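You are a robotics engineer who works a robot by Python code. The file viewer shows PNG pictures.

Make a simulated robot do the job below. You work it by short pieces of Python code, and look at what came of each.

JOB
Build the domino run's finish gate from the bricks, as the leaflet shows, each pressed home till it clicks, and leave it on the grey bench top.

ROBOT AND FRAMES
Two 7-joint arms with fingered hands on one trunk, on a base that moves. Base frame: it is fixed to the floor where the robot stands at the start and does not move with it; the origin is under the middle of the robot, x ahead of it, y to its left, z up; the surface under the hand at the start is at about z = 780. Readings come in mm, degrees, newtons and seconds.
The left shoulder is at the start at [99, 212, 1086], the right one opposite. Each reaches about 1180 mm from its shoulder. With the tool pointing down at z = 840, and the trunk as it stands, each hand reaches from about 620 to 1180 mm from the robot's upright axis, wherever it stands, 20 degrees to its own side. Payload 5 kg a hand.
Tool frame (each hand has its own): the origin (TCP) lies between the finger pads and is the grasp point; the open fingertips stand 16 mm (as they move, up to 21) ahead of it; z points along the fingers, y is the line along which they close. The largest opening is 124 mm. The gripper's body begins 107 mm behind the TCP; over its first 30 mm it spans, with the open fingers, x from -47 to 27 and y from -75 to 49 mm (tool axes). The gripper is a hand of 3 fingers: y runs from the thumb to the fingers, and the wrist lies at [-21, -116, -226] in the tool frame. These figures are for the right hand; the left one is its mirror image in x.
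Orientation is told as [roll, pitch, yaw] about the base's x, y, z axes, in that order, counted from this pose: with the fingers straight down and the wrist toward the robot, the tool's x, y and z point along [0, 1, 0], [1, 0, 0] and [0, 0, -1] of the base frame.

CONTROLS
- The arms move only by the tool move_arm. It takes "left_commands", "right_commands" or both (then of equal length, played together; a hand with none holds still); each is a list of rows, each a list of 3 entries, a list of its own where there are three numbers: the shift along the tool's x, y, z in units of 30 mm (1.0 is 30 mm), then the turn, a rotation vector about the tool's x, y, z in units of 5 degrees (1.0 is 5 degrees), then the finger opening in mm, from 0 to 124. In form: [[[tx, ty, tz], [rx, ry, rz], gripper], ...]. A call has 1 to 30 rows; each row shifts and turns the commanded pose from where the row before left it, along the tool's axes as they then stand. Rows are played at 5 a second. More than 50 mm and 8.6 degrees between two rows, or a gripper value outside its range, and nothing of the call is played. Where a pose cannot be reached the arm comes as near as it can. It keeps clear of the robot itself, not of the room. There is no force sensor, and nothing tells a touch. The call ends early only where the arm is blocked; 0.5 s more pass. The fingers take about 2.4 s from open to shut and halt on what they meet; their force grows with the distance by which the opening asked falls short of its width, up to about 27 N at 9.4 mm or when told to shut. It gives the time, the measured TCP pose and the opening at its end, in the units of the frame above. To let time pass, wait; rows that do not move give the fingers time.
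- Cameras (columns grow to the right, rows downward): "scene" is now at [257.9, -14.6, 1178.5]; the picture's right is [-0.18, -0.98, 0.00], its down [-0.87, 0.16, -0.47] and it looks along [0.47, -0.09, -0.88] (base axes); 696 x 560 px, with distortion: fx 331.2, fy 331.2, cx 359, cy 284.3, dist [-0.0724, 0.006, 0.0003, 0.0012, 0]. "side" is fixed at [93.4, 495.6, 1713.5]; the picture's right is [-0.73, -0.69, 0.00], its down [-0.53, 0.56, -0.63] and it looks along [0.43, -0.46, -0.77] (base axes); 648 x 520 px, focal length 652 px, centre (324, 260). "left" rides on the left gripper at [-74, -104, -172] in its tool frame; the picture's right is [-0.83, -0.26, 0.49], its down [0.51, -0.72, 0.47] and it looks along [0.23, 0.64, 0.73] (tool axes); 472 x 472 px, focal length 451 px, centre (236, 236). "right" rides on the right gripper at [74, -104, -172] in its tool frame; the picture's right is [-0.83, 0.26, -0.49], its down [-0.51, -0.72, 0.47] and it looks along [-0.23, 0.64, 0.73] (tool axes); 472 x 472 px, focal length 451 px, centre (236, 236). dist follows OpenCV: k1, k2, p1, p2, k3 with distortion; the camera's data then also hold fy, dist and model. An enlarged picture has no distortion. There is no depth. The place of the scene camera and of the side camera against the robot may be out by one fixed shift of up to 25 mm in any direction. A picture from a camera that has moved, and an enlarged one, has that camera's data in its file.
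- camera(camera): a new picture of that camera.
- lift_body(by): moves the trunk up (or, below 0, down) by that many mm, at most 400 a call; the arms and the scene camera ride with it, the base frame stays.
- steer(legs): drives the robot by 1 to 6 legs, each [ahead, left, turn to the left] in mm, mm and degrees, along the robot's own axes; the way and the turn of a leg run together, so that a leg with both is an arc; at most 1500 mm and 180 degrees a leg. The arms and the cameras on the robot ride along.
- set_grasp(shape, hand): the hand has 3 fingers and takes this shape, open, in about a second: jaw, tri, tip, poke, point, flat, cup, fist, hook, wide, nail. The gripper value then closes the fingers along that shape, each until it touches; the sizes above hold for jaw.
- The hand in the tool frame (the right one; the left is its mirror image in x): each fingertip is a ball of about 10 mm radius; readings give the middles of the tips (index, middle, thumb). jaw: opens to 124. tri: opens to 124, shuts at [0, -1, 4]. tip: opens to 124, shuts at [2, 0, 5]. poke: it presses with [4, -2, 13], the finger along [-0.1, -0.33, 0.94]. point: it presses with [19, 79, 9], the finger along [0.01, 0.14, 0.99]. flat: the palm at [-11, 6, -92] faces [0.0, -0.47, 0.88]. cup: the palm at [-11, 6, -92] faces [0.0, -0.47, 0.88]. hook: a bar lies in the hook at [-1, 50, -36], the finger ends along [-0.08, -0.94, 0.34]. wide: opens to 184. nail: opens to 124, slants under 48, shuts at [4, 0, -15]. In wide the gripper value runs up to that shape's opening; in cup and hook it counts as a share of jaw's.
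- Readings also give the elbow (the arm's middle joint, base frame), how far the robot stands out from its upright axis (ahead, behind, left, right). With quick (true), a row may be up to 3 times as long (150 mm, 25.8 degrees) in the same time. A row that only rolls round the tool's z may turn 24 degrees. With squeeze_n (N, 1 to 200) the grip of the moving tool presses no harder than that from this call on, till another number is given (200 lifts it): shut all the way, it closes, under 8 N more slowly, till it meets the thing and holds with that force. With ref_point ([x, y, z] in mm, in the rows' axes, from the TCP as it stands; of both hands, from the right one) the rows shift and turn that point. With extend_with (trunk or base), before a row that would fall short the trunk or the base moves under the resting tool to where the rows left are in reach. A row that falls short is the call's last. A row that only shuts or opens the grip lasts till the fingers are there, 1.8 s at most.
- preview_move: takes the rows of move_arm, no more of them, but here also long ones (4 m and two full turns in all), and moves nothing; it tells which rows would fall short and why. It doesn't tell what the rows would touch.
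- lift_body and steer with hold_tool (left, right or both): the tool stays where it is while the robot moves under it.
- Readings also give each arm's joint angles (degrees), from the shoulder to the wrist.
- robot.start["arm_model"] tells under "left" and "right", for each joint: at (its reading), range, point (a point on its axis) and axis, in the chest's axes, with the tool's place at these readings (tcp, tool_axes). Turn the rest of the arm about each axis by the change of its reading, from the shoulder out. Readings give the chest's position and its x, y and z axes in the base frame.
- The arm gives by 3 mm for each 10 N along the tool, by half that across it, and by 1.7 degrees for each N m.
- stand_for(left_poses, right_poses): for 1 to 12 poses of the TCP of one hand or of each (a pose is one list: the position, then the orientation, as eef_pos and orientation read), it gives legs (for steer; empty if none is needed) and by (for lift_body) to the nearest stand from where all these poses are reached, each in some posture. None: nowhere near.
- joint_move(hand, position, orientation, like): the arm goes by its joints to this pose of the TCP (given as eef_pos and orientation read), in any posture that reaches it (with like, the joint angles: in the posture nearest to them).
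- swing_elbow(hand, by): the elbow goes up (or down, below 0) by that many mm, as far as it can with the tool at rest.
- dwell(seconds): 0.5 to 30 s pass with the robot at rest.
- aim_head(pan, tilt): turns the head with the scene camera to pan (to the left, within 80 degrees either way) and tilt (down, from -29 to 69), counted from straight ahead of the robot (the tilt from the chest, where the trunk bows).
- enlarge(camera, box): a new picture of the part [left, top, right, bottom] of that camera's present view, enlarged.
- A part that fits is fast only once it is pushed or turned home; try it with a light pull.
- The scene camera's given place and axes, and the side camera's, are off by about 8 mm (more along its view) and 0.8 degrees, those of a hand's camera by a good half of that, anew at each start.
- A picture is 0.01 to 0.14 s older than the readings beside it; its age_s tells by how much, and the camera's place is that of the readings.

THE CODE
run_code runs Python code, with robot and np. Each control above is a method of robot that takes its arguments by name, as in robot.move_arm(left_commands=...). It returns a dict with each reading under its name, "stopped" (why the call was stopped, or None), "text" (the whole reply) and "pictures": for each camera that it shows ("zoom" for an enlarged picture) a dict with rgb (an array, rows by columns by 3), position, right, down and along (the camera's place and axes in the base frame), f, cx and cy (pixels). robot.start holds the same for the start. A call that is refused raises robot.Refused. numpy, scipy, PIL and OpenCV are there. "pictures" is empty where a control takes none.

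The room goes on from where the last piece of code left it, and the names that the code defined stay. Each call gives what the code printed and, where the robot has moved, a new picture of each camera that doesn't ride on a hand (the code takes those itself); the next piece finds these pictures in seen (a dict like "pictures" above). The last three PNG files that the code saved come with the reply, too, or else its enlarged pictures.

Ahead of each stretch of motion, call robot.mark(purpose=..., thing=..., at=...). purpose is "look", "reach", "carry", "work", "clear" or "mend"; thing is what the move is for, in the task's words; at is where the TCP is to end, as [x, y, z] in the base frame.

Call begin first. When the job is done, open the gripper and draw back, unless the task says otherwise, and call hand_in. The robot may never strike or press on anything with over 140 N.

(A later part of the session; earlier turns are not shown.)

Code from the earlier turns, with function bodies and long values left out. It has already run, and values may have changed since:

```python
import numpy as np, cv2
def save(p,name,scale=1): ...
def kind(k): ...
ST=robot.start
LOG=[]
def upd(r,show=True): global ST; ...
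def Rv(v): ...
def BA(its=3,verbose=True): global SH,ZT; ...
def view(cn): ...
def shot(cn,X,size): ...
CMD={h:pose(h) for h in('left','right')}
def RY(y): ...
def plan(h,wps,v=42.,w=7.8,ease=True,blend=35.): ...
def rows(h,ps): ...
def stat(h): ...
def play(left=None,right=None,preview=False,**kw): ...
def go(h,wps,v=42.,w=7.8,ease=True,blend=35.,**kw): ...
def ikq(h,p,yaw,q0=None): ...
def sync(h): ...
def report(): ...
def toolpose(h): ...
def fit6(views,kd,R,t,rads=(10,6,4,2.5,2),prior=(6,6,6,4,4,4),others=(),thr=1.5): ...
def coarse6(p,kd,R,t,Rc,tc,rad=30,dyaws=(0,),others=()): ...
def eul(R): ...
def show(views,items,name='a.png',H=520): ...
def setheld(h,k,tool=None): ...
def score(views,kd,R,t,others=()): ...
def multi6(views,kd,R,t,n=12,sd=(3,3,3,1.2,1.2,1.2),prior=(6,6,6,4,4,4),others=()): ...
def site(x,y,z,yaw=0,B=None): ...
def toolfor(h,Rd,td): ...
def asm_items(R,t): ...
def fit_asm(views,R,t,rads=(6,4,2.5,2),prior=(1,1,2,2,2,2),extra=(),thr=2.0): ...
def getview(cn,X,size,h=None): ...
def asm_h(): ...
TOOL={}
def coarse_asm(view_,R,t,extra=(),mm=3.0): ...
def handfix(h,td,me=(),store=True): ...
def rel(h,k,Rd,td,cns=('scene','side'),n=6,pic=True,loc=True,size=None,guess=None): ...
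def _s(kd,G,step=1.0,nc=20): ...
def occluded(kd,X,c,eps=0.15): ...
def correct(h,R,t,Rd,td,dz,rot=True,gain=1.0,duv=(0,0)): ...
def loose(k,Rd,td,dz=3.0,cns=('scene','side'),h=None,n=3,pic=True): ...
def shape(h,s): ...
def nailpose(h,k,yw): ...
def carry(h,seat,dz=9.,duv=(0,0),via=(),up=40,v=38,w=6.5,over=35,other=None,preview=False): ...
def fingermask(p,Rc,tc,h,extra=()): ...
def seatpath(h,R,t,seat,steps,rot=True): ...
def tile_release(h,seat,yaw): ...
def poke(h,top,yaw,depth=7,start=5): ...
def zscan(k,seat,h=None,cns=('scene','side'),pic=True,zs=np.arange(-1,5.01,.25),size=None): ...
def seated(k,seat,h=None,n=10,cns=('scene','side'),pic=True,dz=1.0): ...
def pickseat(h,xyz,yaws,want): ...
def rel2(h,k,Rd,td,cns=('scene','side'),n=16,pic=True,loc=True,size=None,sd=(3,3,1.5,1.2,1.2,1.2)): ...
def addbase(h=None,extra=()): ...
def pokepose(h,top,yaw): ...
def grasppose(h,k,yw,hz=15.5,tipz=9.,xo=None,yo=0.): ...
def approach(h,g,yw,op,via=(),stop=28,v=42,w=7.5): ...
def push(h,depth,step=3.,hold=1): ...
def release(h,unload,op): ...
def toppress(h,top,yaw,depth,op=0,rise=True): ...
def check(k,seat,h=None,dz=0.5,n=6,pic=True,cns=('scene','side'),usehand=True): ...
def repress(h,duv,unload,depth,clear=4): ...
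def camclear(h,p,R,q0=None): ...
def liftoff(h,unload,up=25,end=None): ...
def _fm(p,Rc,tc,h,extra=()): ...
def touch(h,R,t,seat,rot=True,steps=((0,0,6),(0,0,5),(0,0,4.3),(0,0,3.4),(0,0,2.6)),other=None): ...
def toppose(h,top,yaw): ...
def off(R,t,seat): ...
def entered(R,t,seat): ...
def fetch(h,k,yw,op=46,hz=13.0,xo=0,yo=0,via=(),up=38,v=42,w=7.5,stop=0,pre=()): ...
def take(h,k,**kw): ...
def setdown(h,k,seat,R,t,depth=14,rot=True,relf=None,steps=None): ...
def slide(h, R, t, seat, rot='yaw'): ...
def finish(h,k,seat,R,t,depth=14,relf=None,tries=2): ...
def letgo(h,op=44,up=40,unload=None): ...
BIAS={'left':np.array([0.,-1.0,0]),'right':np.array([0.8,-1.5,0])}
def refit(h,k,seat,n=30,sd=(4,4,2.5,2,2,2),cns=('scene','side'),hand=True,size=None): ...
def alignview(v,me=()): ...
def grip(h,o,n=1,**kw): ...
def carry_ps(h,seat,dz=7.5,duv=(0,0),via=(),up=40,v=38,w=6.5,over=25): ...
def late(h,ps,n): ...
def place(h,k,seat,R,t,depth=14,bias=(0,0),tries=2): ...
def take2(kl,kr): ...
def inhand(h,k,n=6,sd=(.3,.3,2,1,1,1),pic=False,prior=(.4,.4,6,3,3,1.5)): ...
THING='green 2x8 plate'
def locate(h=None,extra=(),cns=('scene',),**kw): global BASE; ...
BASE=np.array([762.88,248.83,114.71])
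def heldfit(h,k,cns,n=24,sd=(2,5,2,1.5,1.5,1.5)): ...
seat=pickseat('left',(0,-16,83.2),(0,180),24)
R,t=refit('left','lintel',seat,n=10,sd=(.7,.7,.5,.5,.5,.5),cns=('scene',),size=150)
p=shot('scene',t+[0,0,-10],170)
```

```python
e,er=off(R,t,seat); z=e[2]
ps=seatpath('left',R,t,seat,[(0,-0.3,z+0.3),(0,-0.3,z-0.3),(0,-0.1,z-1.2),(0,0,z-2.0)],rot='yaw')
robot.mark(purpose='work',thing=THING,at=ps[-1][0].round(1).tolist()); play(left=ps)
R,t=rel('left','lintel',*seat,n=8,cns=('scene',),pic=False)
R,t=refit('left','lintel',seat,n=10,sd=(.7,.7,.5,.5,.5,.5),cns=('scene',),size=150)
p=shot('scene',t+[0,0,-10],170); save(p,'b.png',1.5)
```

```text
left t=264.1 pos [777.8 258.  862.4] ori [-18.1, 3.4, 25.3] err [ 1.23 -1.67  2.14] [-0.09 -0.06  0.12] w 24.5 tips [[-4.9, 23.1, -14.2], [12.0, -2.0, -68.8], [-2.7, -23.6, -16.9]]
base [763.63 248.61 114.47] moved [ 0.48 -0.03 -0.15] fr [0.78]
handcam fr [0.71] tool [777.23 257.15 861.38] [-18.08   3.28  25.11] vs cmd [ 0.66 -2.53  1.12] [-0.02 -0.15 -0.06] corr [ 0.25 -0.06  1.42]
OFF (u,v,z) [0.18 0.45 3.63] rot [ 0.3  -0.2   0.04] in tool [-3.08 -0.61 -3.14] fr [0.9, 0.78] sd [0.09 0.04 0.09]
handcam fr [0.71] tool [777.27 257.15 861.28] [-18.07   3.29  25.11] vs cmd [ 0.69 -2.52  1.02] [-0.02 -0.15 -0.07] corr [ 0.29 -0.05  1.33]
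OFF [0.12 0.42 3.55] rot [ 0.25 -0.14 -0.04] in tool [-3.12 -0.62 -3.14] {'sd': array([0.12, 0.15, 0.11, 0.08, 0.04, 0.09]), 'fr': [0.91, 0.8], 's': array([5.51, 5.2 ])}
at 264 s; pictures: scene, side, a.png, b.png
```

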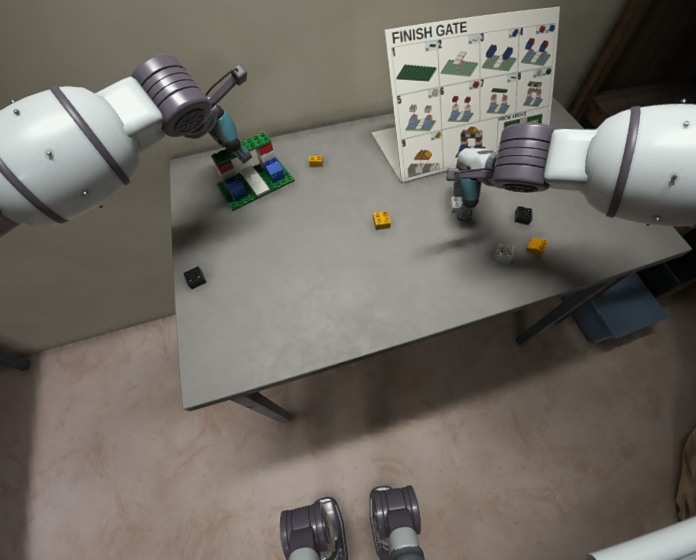

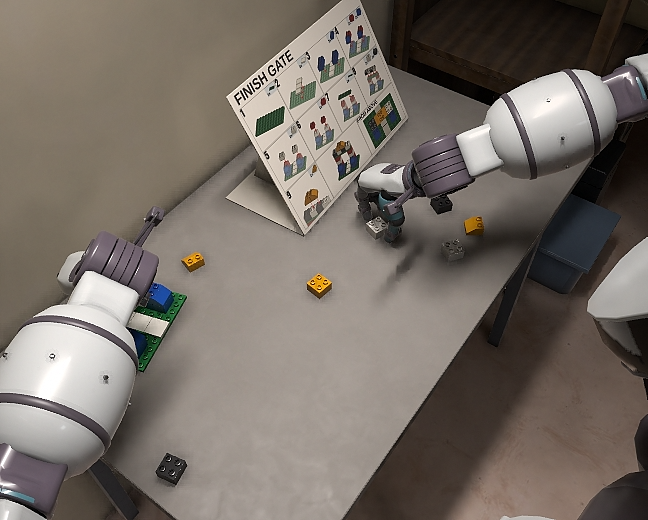

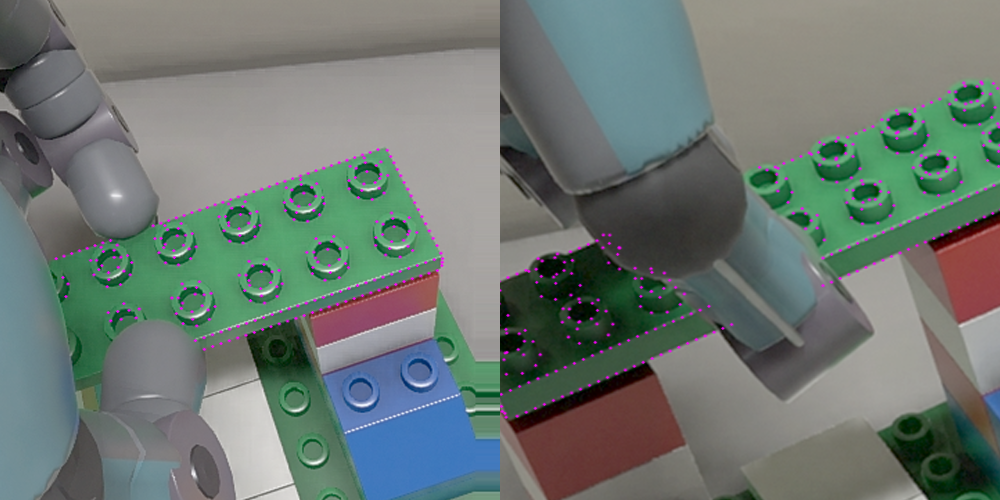

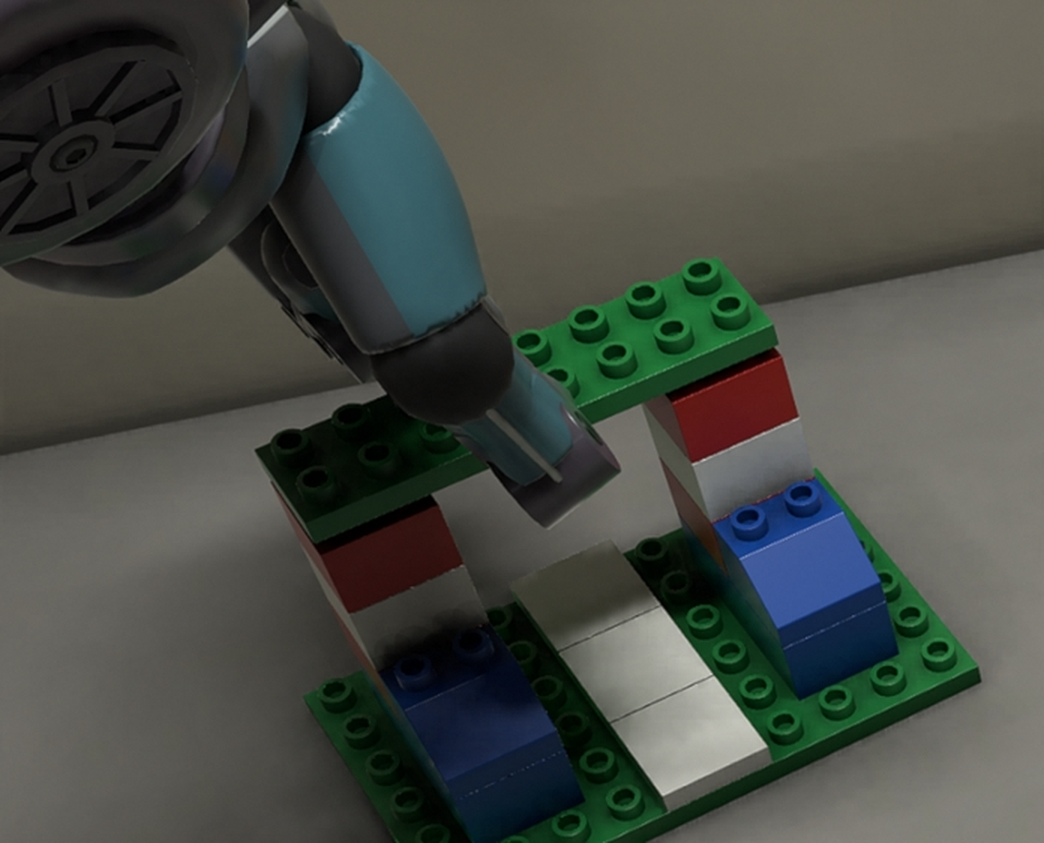

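```python
h='left'
p0,R0c=CMD[h]
topR=site(-48,-16,89.6)[1]; topL=site(48,-16,89.6)[1]
yw=BASE[2]-90
hov=topR+[0,0,48]
robot.mark(purpose='clear',thing=THING,at=hov.round(1).tolist())
play(left=[(p0+[0,0,1.2],R0c,0),(p0+[0,0,1.2],R0c,42),(p0+[0,0,1.2],R0c,42)],squeeze_n=200)
print(ST['left_width'],ST['left_fingertips'])
e,er=check('lintel',seat,'left',dz=3.5,cns=('scene',))
```

```text
left t=265.7 pos [776.4 257.7 860.9] ori [-18.0, 3.5, 25.3] err [-0.17 -1.97 -0.56] [-0.04  0.07  0.12] w 41.8 tips [[-3.0, 31.8, -13.5], [12.0, -4.7, -58.3], [-3.0, -32.1, -16.2]]
41.8 [[-3.0, 31.8, -13.5], [12.0, -4.7, -58.3], [-3.0, -32.1, -16.2]]
base [763.66 248.59 114.47] moved [ 0.03 -0.02  0.  ] fr [0.77]
handcam fr [0.7] tool [777.11 257.21 859.08] [-18.03   3.46  25.25] vs cmd [ 0.54 -2.46 -2.39] [-0.05  0.03  0.07] corr [ 1.36 -0.49 -0.18]
SEAT lintel off [0.18 0.49 3.59] rot [ 0.42 -0.25  0.15] fr [0.77, 0.9]
at 266 s; pictures: scene, side, a.png
```

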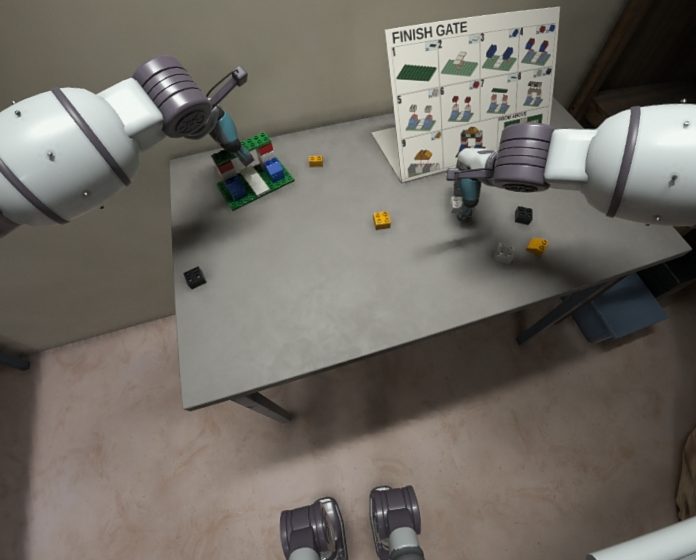

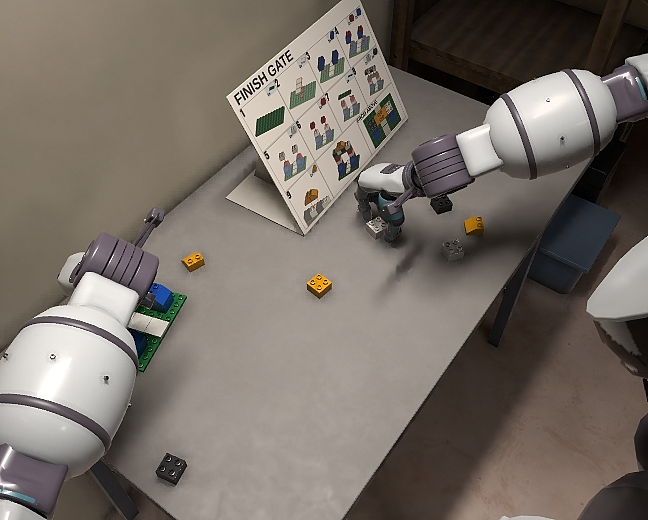

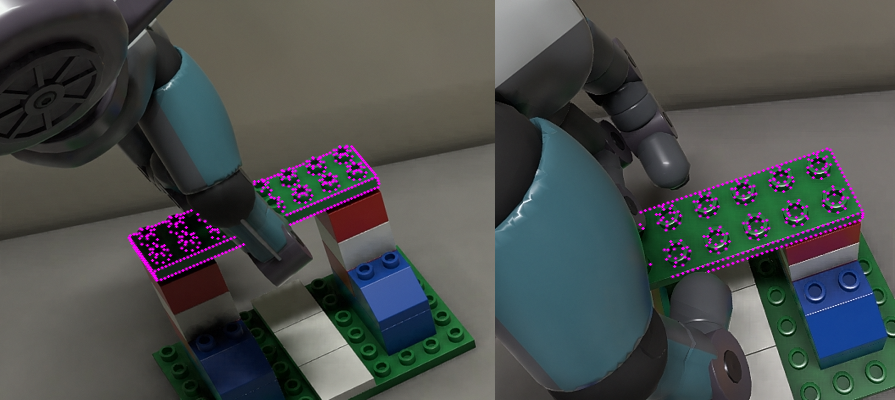

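```python
p0,R0c=CMD[h]
topR=site(-48,-16,89.6)[1]; topL=site(48,-16,89.6)[1]; yw=BASE[2]-90
hov=topR+[0,0,42]-BIAS[h]
ps=[(p0+[0,0,6],R0c,42)]
CMD0=CMD[h]; CMD[h]=(ps[0][0],R0c)
ps+=plan(h,[(p0+[0,0,34],None,None),(hov,yw,None)],v=24,w=6,blend=14); CMD[h]=CMD0
print(play(left=ps,preview=True)[:200])
robot.mark(purpose='clear',thing=THING,at=hov.round(1).tolist())
play(left=ps)
robot.mark(purpose='reach',thing=THING,at=(topR+[0,0,24]).round(1).tolist())
shape(h,'tip')
p1=topR+[0,0,27]-BIAS[h]
play(left=[(hov+(p1-hov)*.5,RY(yw),40),(p1,RY(yw),0),(p1,RY(yw),0)])
print(ST['left_width'],ST['left_fingertips'])
p=shot('scene',topR,120); save(p,'b.png',1.2)
p=view('left'); save(p,'a.png',1.5)
```

```text
every row is in reach
left fingertips at the last pose, as now bent (base frame): [[828.0, 221.0, 924.0], [789.0, 220.0, 968.0], [769.0, 195.0, 926.0]]
left t=267.6 pos [797.8 210.3 909.5] ori [-0.3, 0.0, 24.4] err [ 0.7  -2.63 -0.61] [-0.27 -0.12 -0.07] w 41.8 tips [[-3.0, 31.8, -13.5], [11.6, -5.1, -56.4], [-3.0, -32.1, -16.2]]
left t=269.7 pos [798.9 210.5 894.9] ori [-0.3, 0.0, 24.4] err [ 1.8  -2.43 -0.21] [-0.27 -0.12 -0.07] w 81.7 tips [[-0.5, 49.1, 4.3], [11.6, -5.1, -56.4], [0.1, -52.3, 4.0]]
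81.7 [[-0.5, 49.1, 4.3], [11.6, -5.1, -56.4], [0.1, -52.3, 4.0]]
at 270 s; pictures: scene, side, b.png, a.png
```

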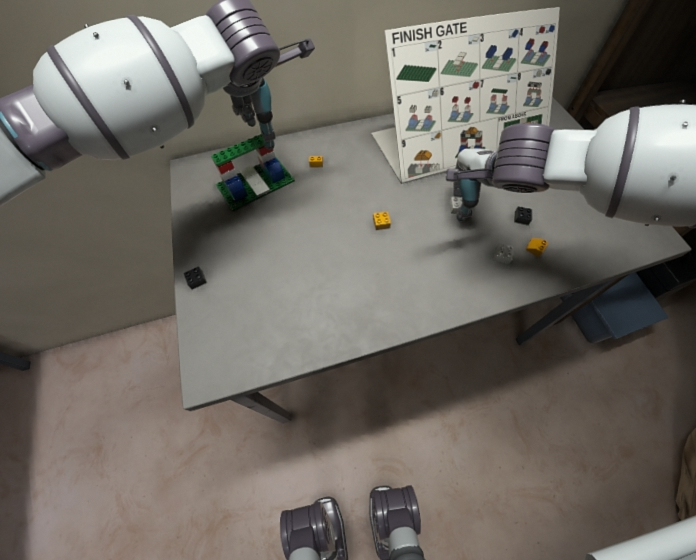

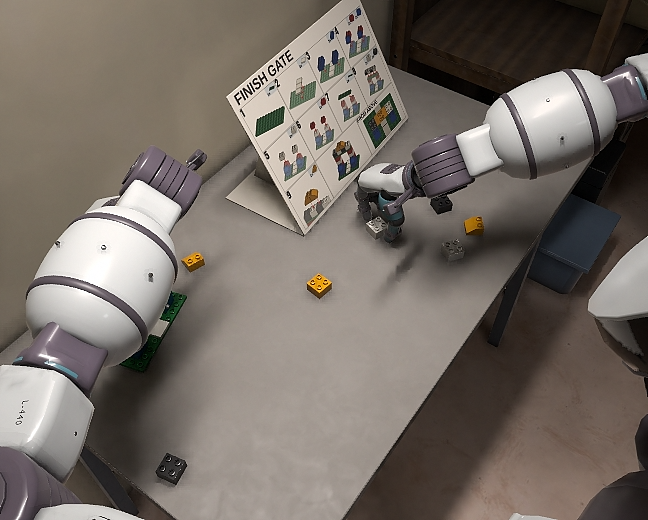

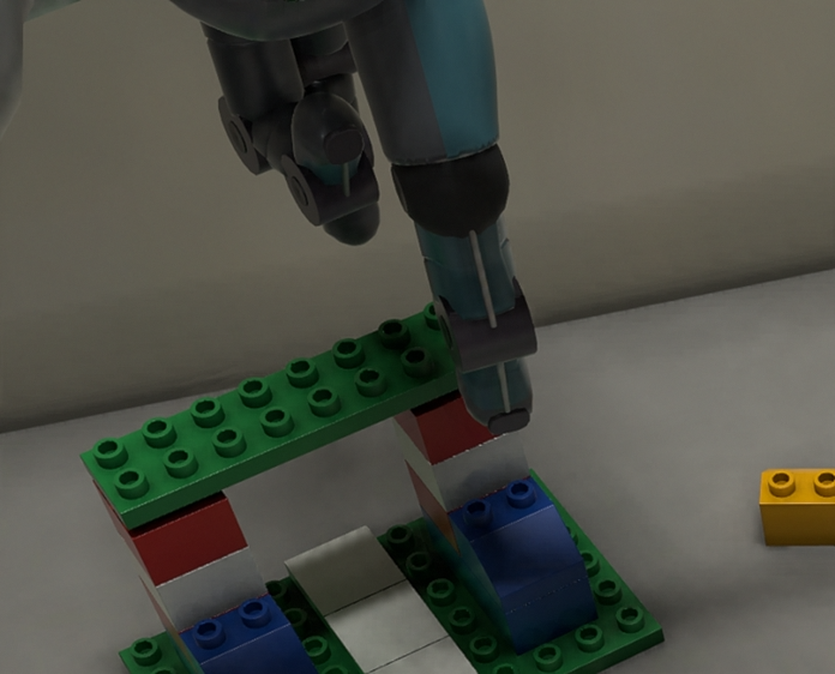

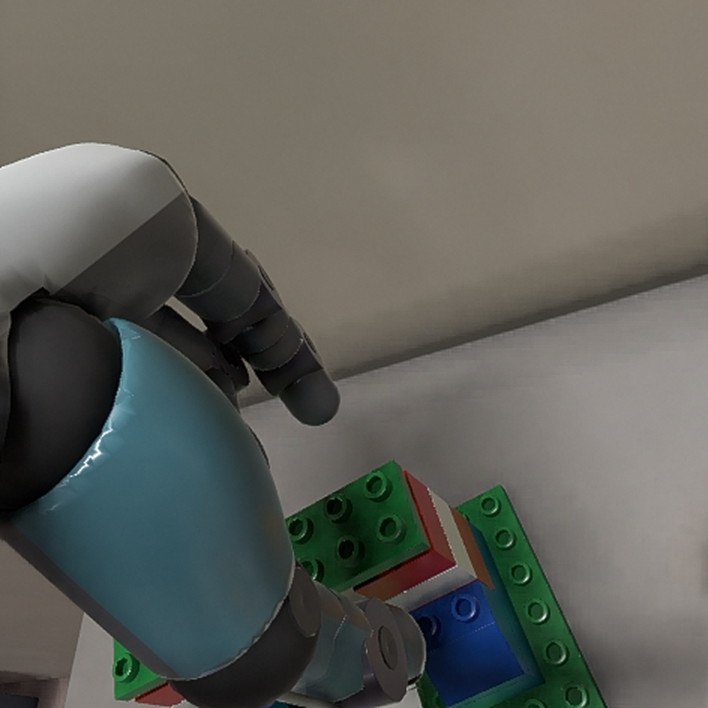

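```python
r=robot.camera(camera='left'); print(r['text'][:900])
upd(r); print(ST['left_width'],ST['left_fingertips'])
```

```text
taken
Traceback (most recent call last):
  File "code122", line 2, in <module>
    upd(r); print(ST['left_width'],ST['left_fingertips'])
                  ~~^^^^^^^^^^^^^^
KeyError: 'left_width'
at 272 s; pictures: none, as the robot has not moved
```

```python
print(ST.keys())
r=robot.preview_move(left_commands=[[[0,0,0],[0,0,0],0]]); print(r['text'])
```

```text
dict_keys(['stopped', 'text', 'taken', 'pictures'])
every row is in reach
left fingertips at the last pose, as now bent (base frame): [[807.0, 212.0, 889.0], [789.0, 220.0, 952.0], [782.0, 204.0, 891.0]]
at 272 s; pictures: scene, side
```

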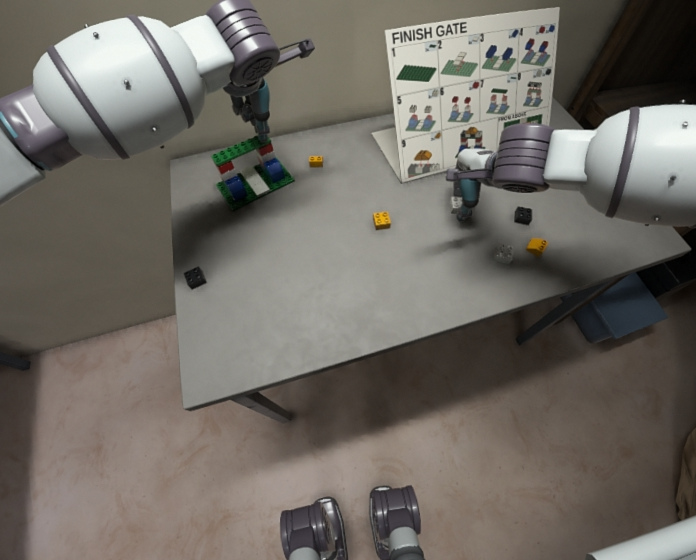

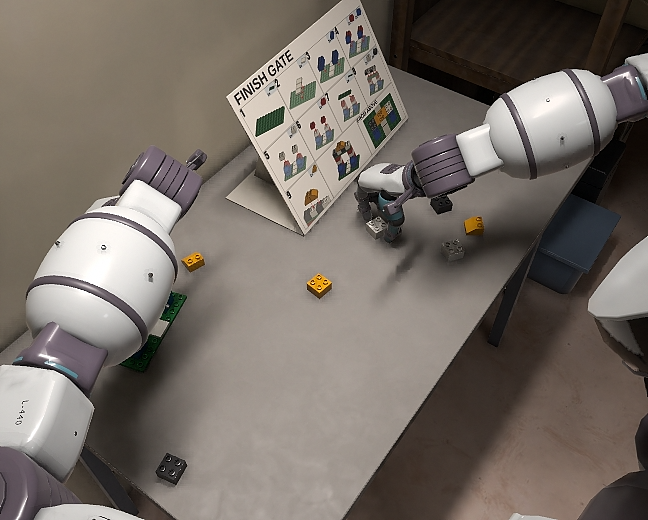

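```python
LOG.pop(); ST=dict(LOG[-1]); ST['time_s']+=0.01
p1=CMD[h][0]-[0,0,2.0]
play(left=[(p1,RY(yw),0)]*2)
lt=[(kind('lintel'),site(0,0,0)[0]@seat[0],site(0,-16,83.2+3.6)[1])]
dR,dt,w=handfix(h,np.array([-48,-16,83.2]),lt)
tp,tR=TOOL[h]; RB_,tB=site(0,0,0)
tips=np.array(ST['left_fingertips']); print('tips in plate frame',[(RB_.T@(tp+tR@x-tB)).round(1) for x in tips[[0,2]]])
p=shot('left',topR+[0,0,10],70); save(p,'a.png',1.2)
p=shot('scene',topR+[0,0,10],80); save(p,'b.png',1.2)
```

```text
left t=273.2 pos [798.2 211.5 893.6] ori [-0.3, 0.0, 24.4] err [ 1.1  -1.43  0.49] [-0.27 -0.12 -0.07] w 0.0 tips [[-4.5, 4.2, 5.1], [12.4, -5.2, -59.7], [0.2, -10.7, 3.8]]
handcam fr [0.76] tool [800.09 211.21 891.44] [-0.18 -0.01 24.6 ] vs cmd [ 2.99 -1.72 -1.67] [-0.16 -0.08  0.13] corr [ 2.86  0.17 -0.9 ]
tips in plate frame [array([-53.6, -21.9, 107.8]), array([-49. ,  -7. , 109.1])]
at 273 s; pictures: scene, side, a.png, b.png
```

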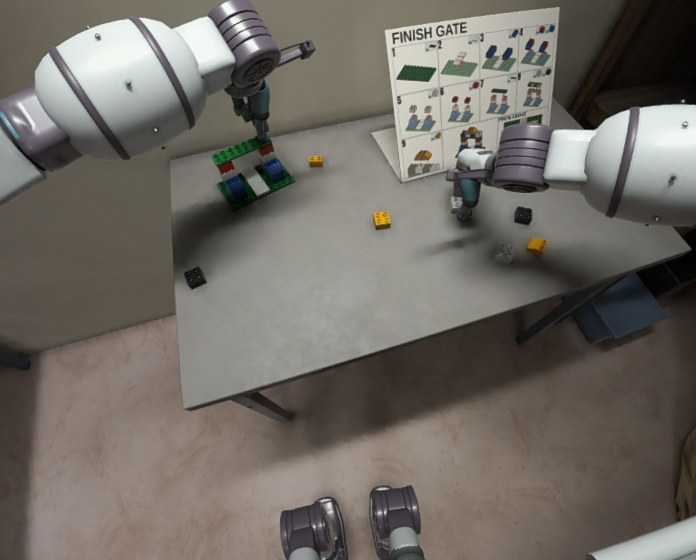

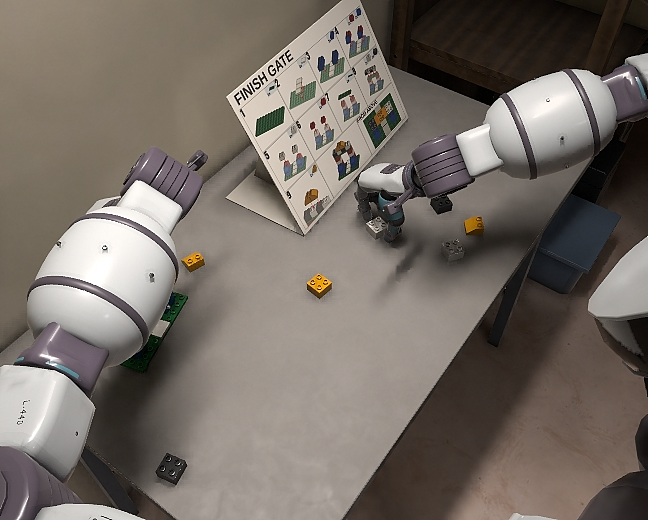

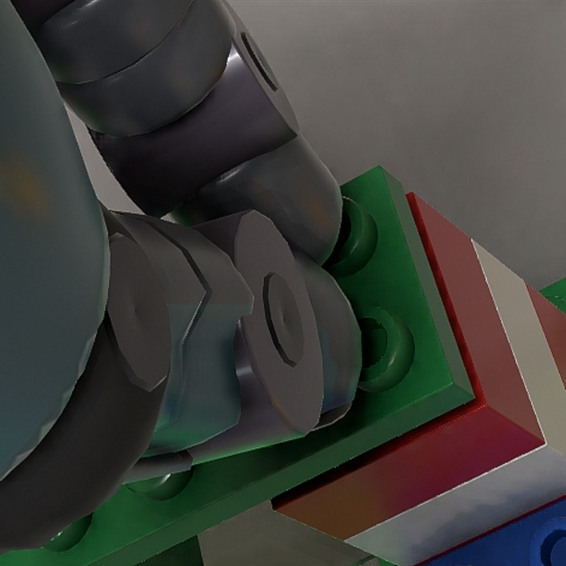

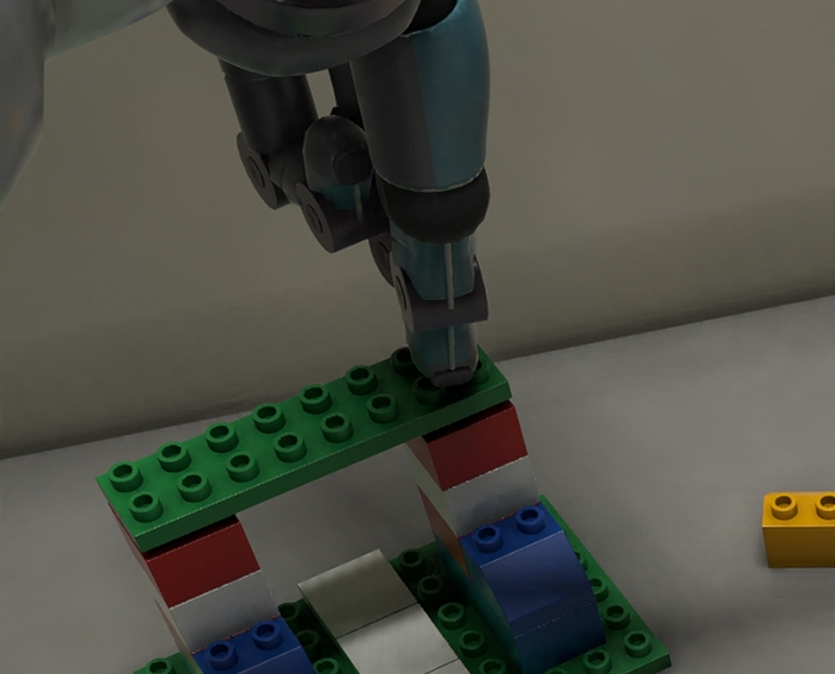

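```python
p0,R0c=CMD[h]; du=RB_@np.array([4.8,-1.0,0])
PR=p0+du   # start of press over right pillar
robot.mark(purpose='work',thing=THING,at=(PR-[0,0,4]).round(1).tolist())
play(left=[(p0+du*.8+[0,0,.5],R0c,0),(PR,R0c,0)]+[(PR-[0,0,d],R0c,0) for d in(2.5,6,10,14,18,18)])
e,er=check('lintel',seat,'left',dz=2,cns=('scene',),n=14)
p=shot('scene',site(0,-16,83)[1],150); save(p,'b.png',1.5)
```

```text
left t=275.6 pos [796.5 213.1 888.9] ori [-0.2, 0.1, 24.4] err [ 0.48 -4.62 13.79] [-0.22  0.01 -0.07] w 0.0 tips [[-4.5, 5.1, 4.8], [11.6, -3.2, -66.0], [1.9, -8.4, 3.2]]
base [762.65 247.69 113.81] moved [-1.   -0.9  -0.66] fr [0.73]
handcam fr [0.85] tool [797.42 212.69 888.75] [-0.16  0.15 24.43] vs cmd [ 1.4  -5.02 13.64] [-0.21  0.07 -0.04] corr [ 0.19 -0.67  1.51]
SEAT lintel off [0.18 0.13 2.29] rot [-2.97 -1.48  0.3 ] fr [0.84, 0.93]
at 276 s; pictures: scene, side, a.png, b.png
```

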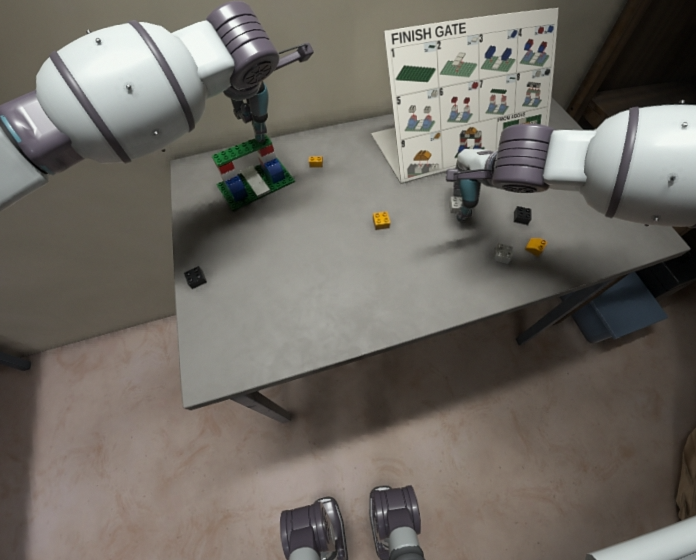

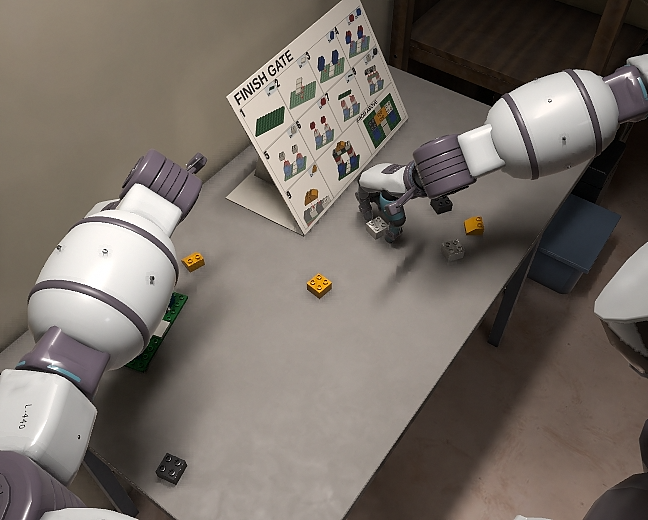

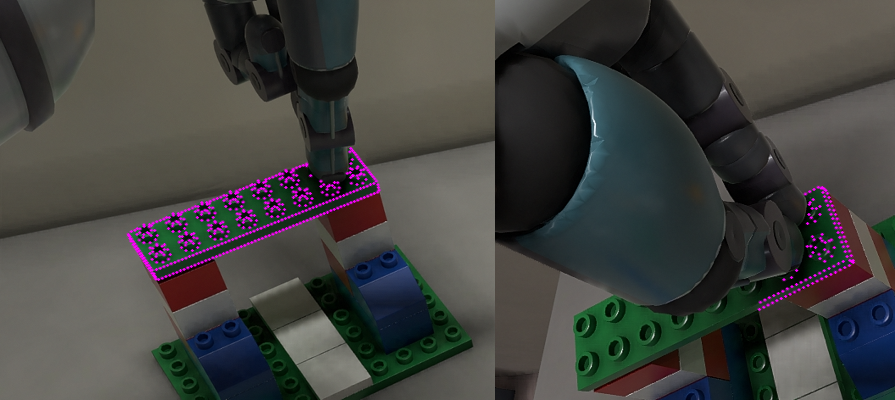

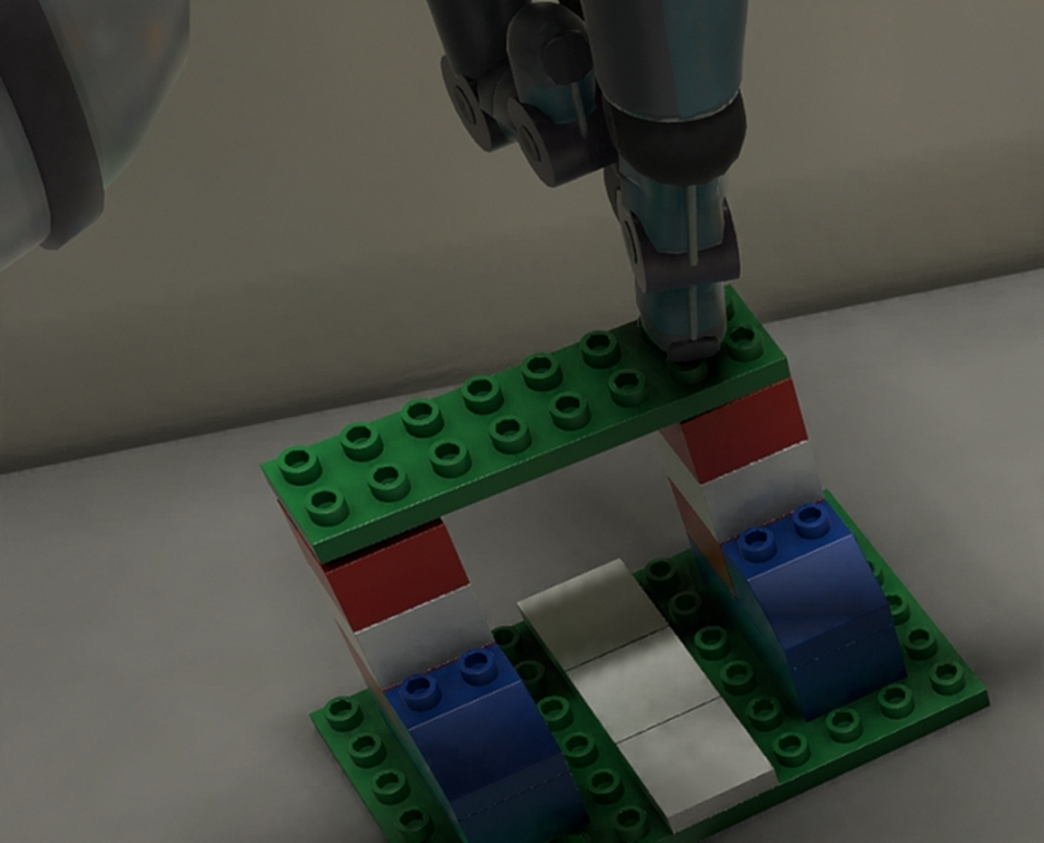

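```python
yw=BASE[2]-90
topL=site(48,-16,89.6)[1]
tipn=np.array([-4.5,0,3.5])
pp=topL+[0,0,1.6]-RY(yw)@(tipn+[0,2.0,11.8])-BIAS[h]
ps=liftoff(h,14,up=14)[:-1]
CMD0=CMD[h]; CMD[h]=ps[-1][:2]
ps+=plan(h,[(ps[-1][0]+[0,0,9],None,None),(pp+[0,0,24],yw,None),(pp+[0,0,18],yw,None)],v=30,blend=10); CMD[h]=CMD0
robot.mark(purpose='reach',thing=THING,at=(pp+[0,0,4]).round(1).tolist())
play(left=ps)
shape(h,'poke')
play(left=[(pp+[0,0,d],RY(yw),0) for d in(13,9.5,8)])
e,er=check('lintel',seat,'left',dz=2.3,cns=('scene',),n=14)
tp,tR=TOOL[h]; RB_,tB=site(0,0,0)
tips=np.array(ST['left_fingertips']); print('tips in plate frame',[(RB_.T@(tp+tR@x-tB)).round(1) for x in tips])
p=shot('left',topL+[0,0,10],70); save(p,'a.png',1.2)
p=shot('scene',topL+[0,0,10],80); save(p,'b.png',1.2)
```

```text
left t=278.1 pos [753.1 299.7 903. ] ori [-0.3, 0.2, 23.9] err [-0.17 -3.08 -0.01] [-0.36  0.06  0.09] w 0.0 tips [[-3.8, 4.7, 5.0], [12.1, -4.0, -60.4], [3.9, -6.9, 2.9]]
left t=280.7 pos [753.5 301.4 892.5] ori [-0.2, 0.2, 23.9] err [ 0.23 -1.38 -0.51] [-0.26  0.1   0.09] w 0.0 tips [[-4.5, 1.8, 4.0], [12.9, -5.5, -56.6], [-9.3, -4.1, -49.5]]
base [761.97 249.11 113.58] moved [-0.69  1.42 -0.23] fr [0.78]
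handcam fr [0.8] tool [754.4  299.77 892.17] [-0.17  0.16 23.93] vs cmd [ 1.13 -3.01 -0.84] [-0.22  0.08  0.12] corr [ 1.05 -0.19  0.13]
SEAT lintel off [0.11 0.04 2.02] rot [-2.99 -1.3   0.03] fr [0.86, 0.86]
tips in plate frame [array([ 45. , -15.1, 109.7]), array([ 62.5,  -7.9, 170.2]), array([ 40.3,  -9.4, 163.2])]
at 281 s; pictures: scene, side, a.png, b.png
```

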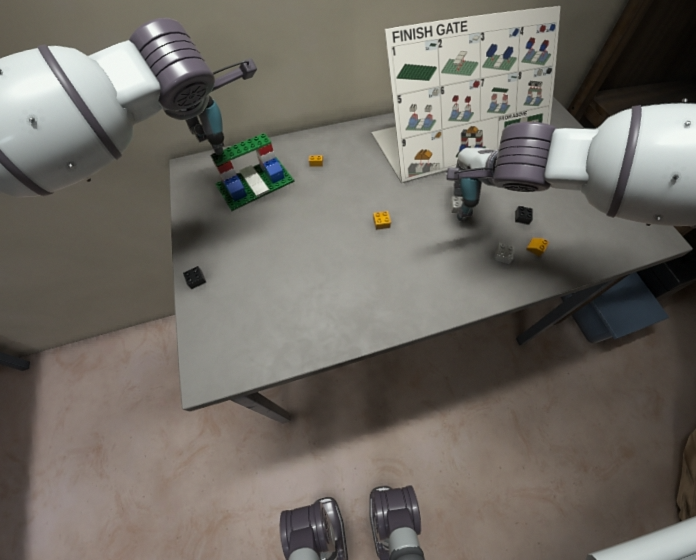

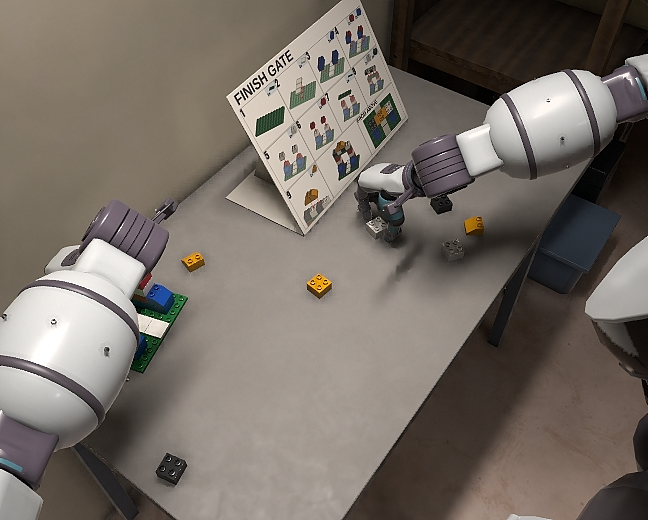

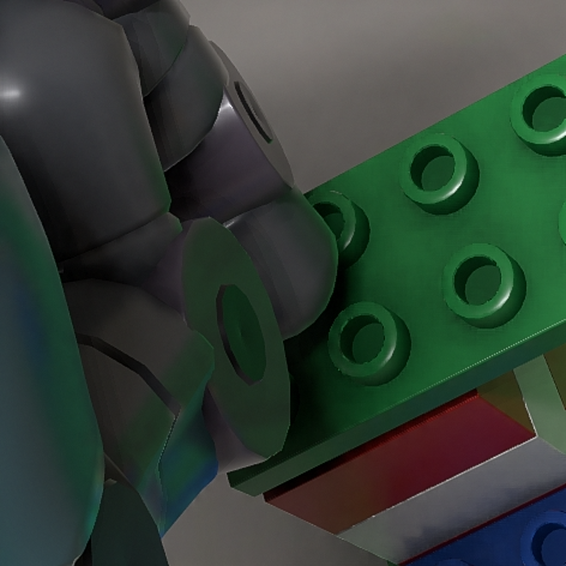

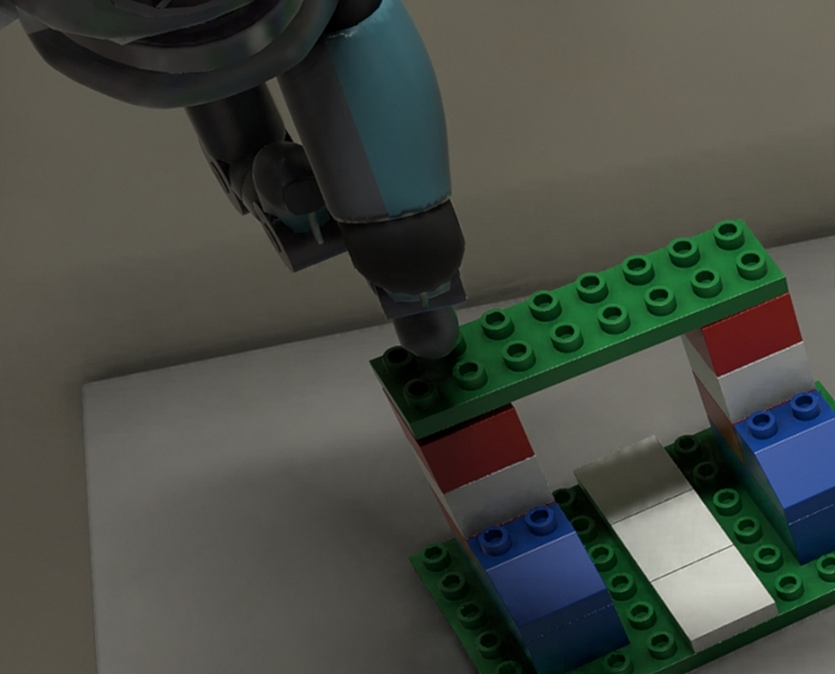

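```python
p0,R0c=CMD[h]; du=RB_@np.array([2.7,-1.5,0]); PL=p0+du
robot.mark(purpose='work',thing=THING,at=(PL-[0,0,7]).round(1).tolist())
play(left=[(PL-[0,0,d],R0c,0) for d in(0.5,3,6,10,14,18,22.5,22.5)])
e,er=check('lintel',seat,'left',dz=0.7,cns=('scene',),n=14)
tp,tR=TOOL[h]; RB_,tB=site(0,0,0)
tips=np.array(ST['left_fingertips']); print('tips in plate frame',[(RB_.T@(tp+tR@x-tB)).round(1) for x in tips[:1]])
p=shot('scene',site(0,-16,83)[1],150); save(p,'b.png',1.5)
```

```text
left t=282.3 pos [756.2 305.6 884.4] ori [-0.8, -0.6, 24.0] err [ 2.64 -0.25 13.89] [-0.49 -0.87  0.19] w 0.0 tips [[-4.7, -0.8, 2.0], [12.9, -5.5, -56.6], [-9.3, -4.1, -49.5]]
base [762.63 249.91 112.93] moved [ 0.66  0.8  -0.64] fr [0.79]
handcam fr [0.78] tool [755.99 304.57 882.93] [-0.75 -0.67 24.01] vs cmd [ 2.43 -1.28 12.41] [-0.41 -0.91  0.19] corr [-0.68 -0.1   1.47]
SEAT lintel off [0.07 0.5  0.75] rot [ 0.07  0.6  -0.1 ] fr [0.83, 0.87]
tips in plate frame [array([ 48.2, -14.5, 102.5])]
at 282 s; pictures: scene, side, a.png, b.png
```

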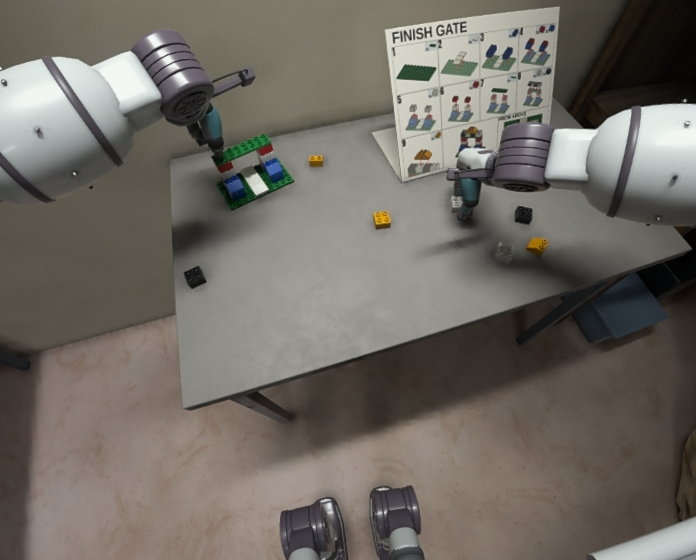

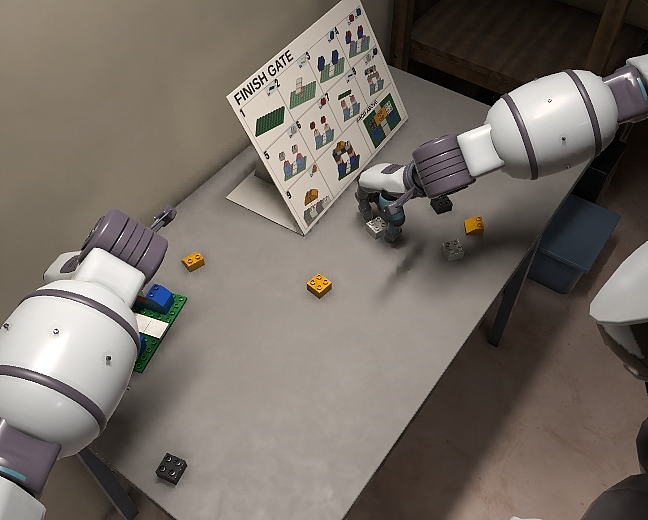

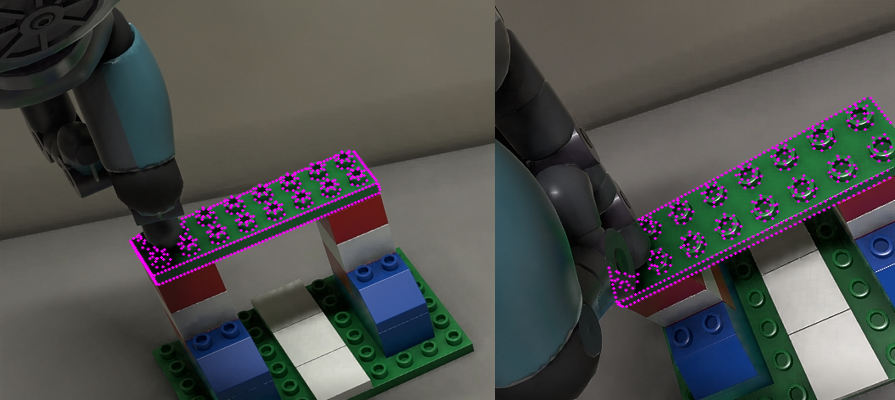

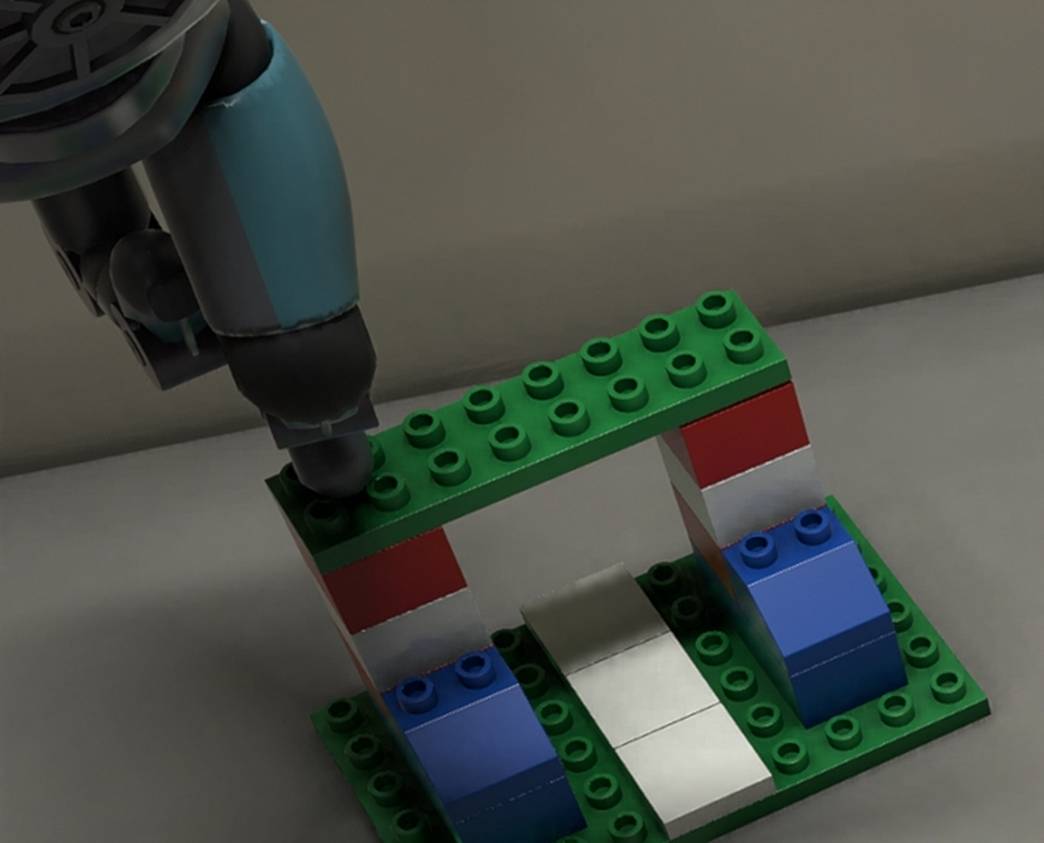

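```python
p0,R0c=CMD[h]; RB_,tB=site(0,0,0)
PRr=PL+RB_@np.array([-96,0,0])+np.array([1.3,1.3,0])*0.6
ps=liftoff(h,15.5,up=10)[:-1]
CMD0=CMD[h]; CMD[h]=ps[-1][:2]
ps+=plan(h,[(PL+[0,0,10],None,None),(PRr+[0,0,11],None,None),(PRr+[0,0,1],None,None)],v=28,blend=8); CMD[h]=CMD0
robot.mark(purpose='reach',thing=THING,at=(PRr-[0,0,5]).round(1).tolist())
play(left=ps)
e,er=check('lintel',seat,'left',dz=0.7,cns=('scene',),n=8,pic=False)
tp,tR=TOOL[h]; RB_,tB=site(0,0,0)
tips=np.array(ST['left_fingertips']); tq=RB_.T@(tp+tR@tips[0]-tB); print('tip in plate frame',tq)
du=np.array([-48,-14.8])-tq[:2]; print(du)
if np.abs(du).max()<5:
    p0,R0c=CMD[h]; PRr=p0+RB_@np.r_[du,0]; trav=tq[2]-103
    robot.mark(purpose='work',thing=THING,at=(PRr-[0,0,trav]).round(1).tolist())
    play(left=[(PRr-[0,0,d],R0c,0) for d in(1,trav-3,trav,trav+4,trav+8,trav+12,trav+15.5,trav+15.5)])
    e,er=check('lintel',seat,'left',dz=0.5,cns=('scene',),n=14)
    p=shot('scene',site(0,-16,83)[1],150); save(p,'b.png',1.5)
```

```text
left t=285.0 pos [792.3 218.2 894.6] ori [-0.3, 0.3, 23.8] err [ 0.55 -0.02  0.59] [-0.4   0.15 -0.01] w 0.0 tips [[-4.0, 1.2, 4.6], [12.9, -5.5, -56.6], [-9.3, -4.1, -49.5]]
base [762.83 249.99 112.86] moved [ 0.2   0.08 -0.07] fr [0.74]
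handcam fr [0.82] tool [792.81 215.99 893.44] [-0.1   0.25 23.85] vs cmd [ 1.06 -2.23 -0.58] [-0.2   0.19  0.04] corr [ 0.42 -0.88  0.32]
SEAT lintel off [0.03 0.15 0.41] rot [0.33 0.5  0.05] fr [0.86, 0.64]
tip in plate frame [-46.96 -15.66 110.32]
[-1.04  0.86]
left t=287.0 pos [793.5 215.7 883. ] ori [-0.7, -0.3, 24.1] err [ 2.14 -1.23 11.81] [-0.52 -0.56  0.29] w 0.0 tips [[-4.8, -0.8, 3.0], [12.9, -5.5, -56.6], [-8.4, -5.3, -49.1]]
base [763.19 249.47 112.97] moved [ 0.36 -0.52  0.11] fr [0.74]
handcam fr [0.85] tool [793.29 214.97 882.29] [-0.64 -0.36 23.91] vs cmd [ 1.93 -1.96 11.1 ] [-0.44 -0.59  0.1 ] corr [ 0.5  -1.4   0.94]
SEAT lintel off [0.09 0.15 0.1 ] rot [ 0.53 -0.23  0.11] fr [0.81, 0.58]
at 287 s; pictures: scene, side, a.png, b.png
```

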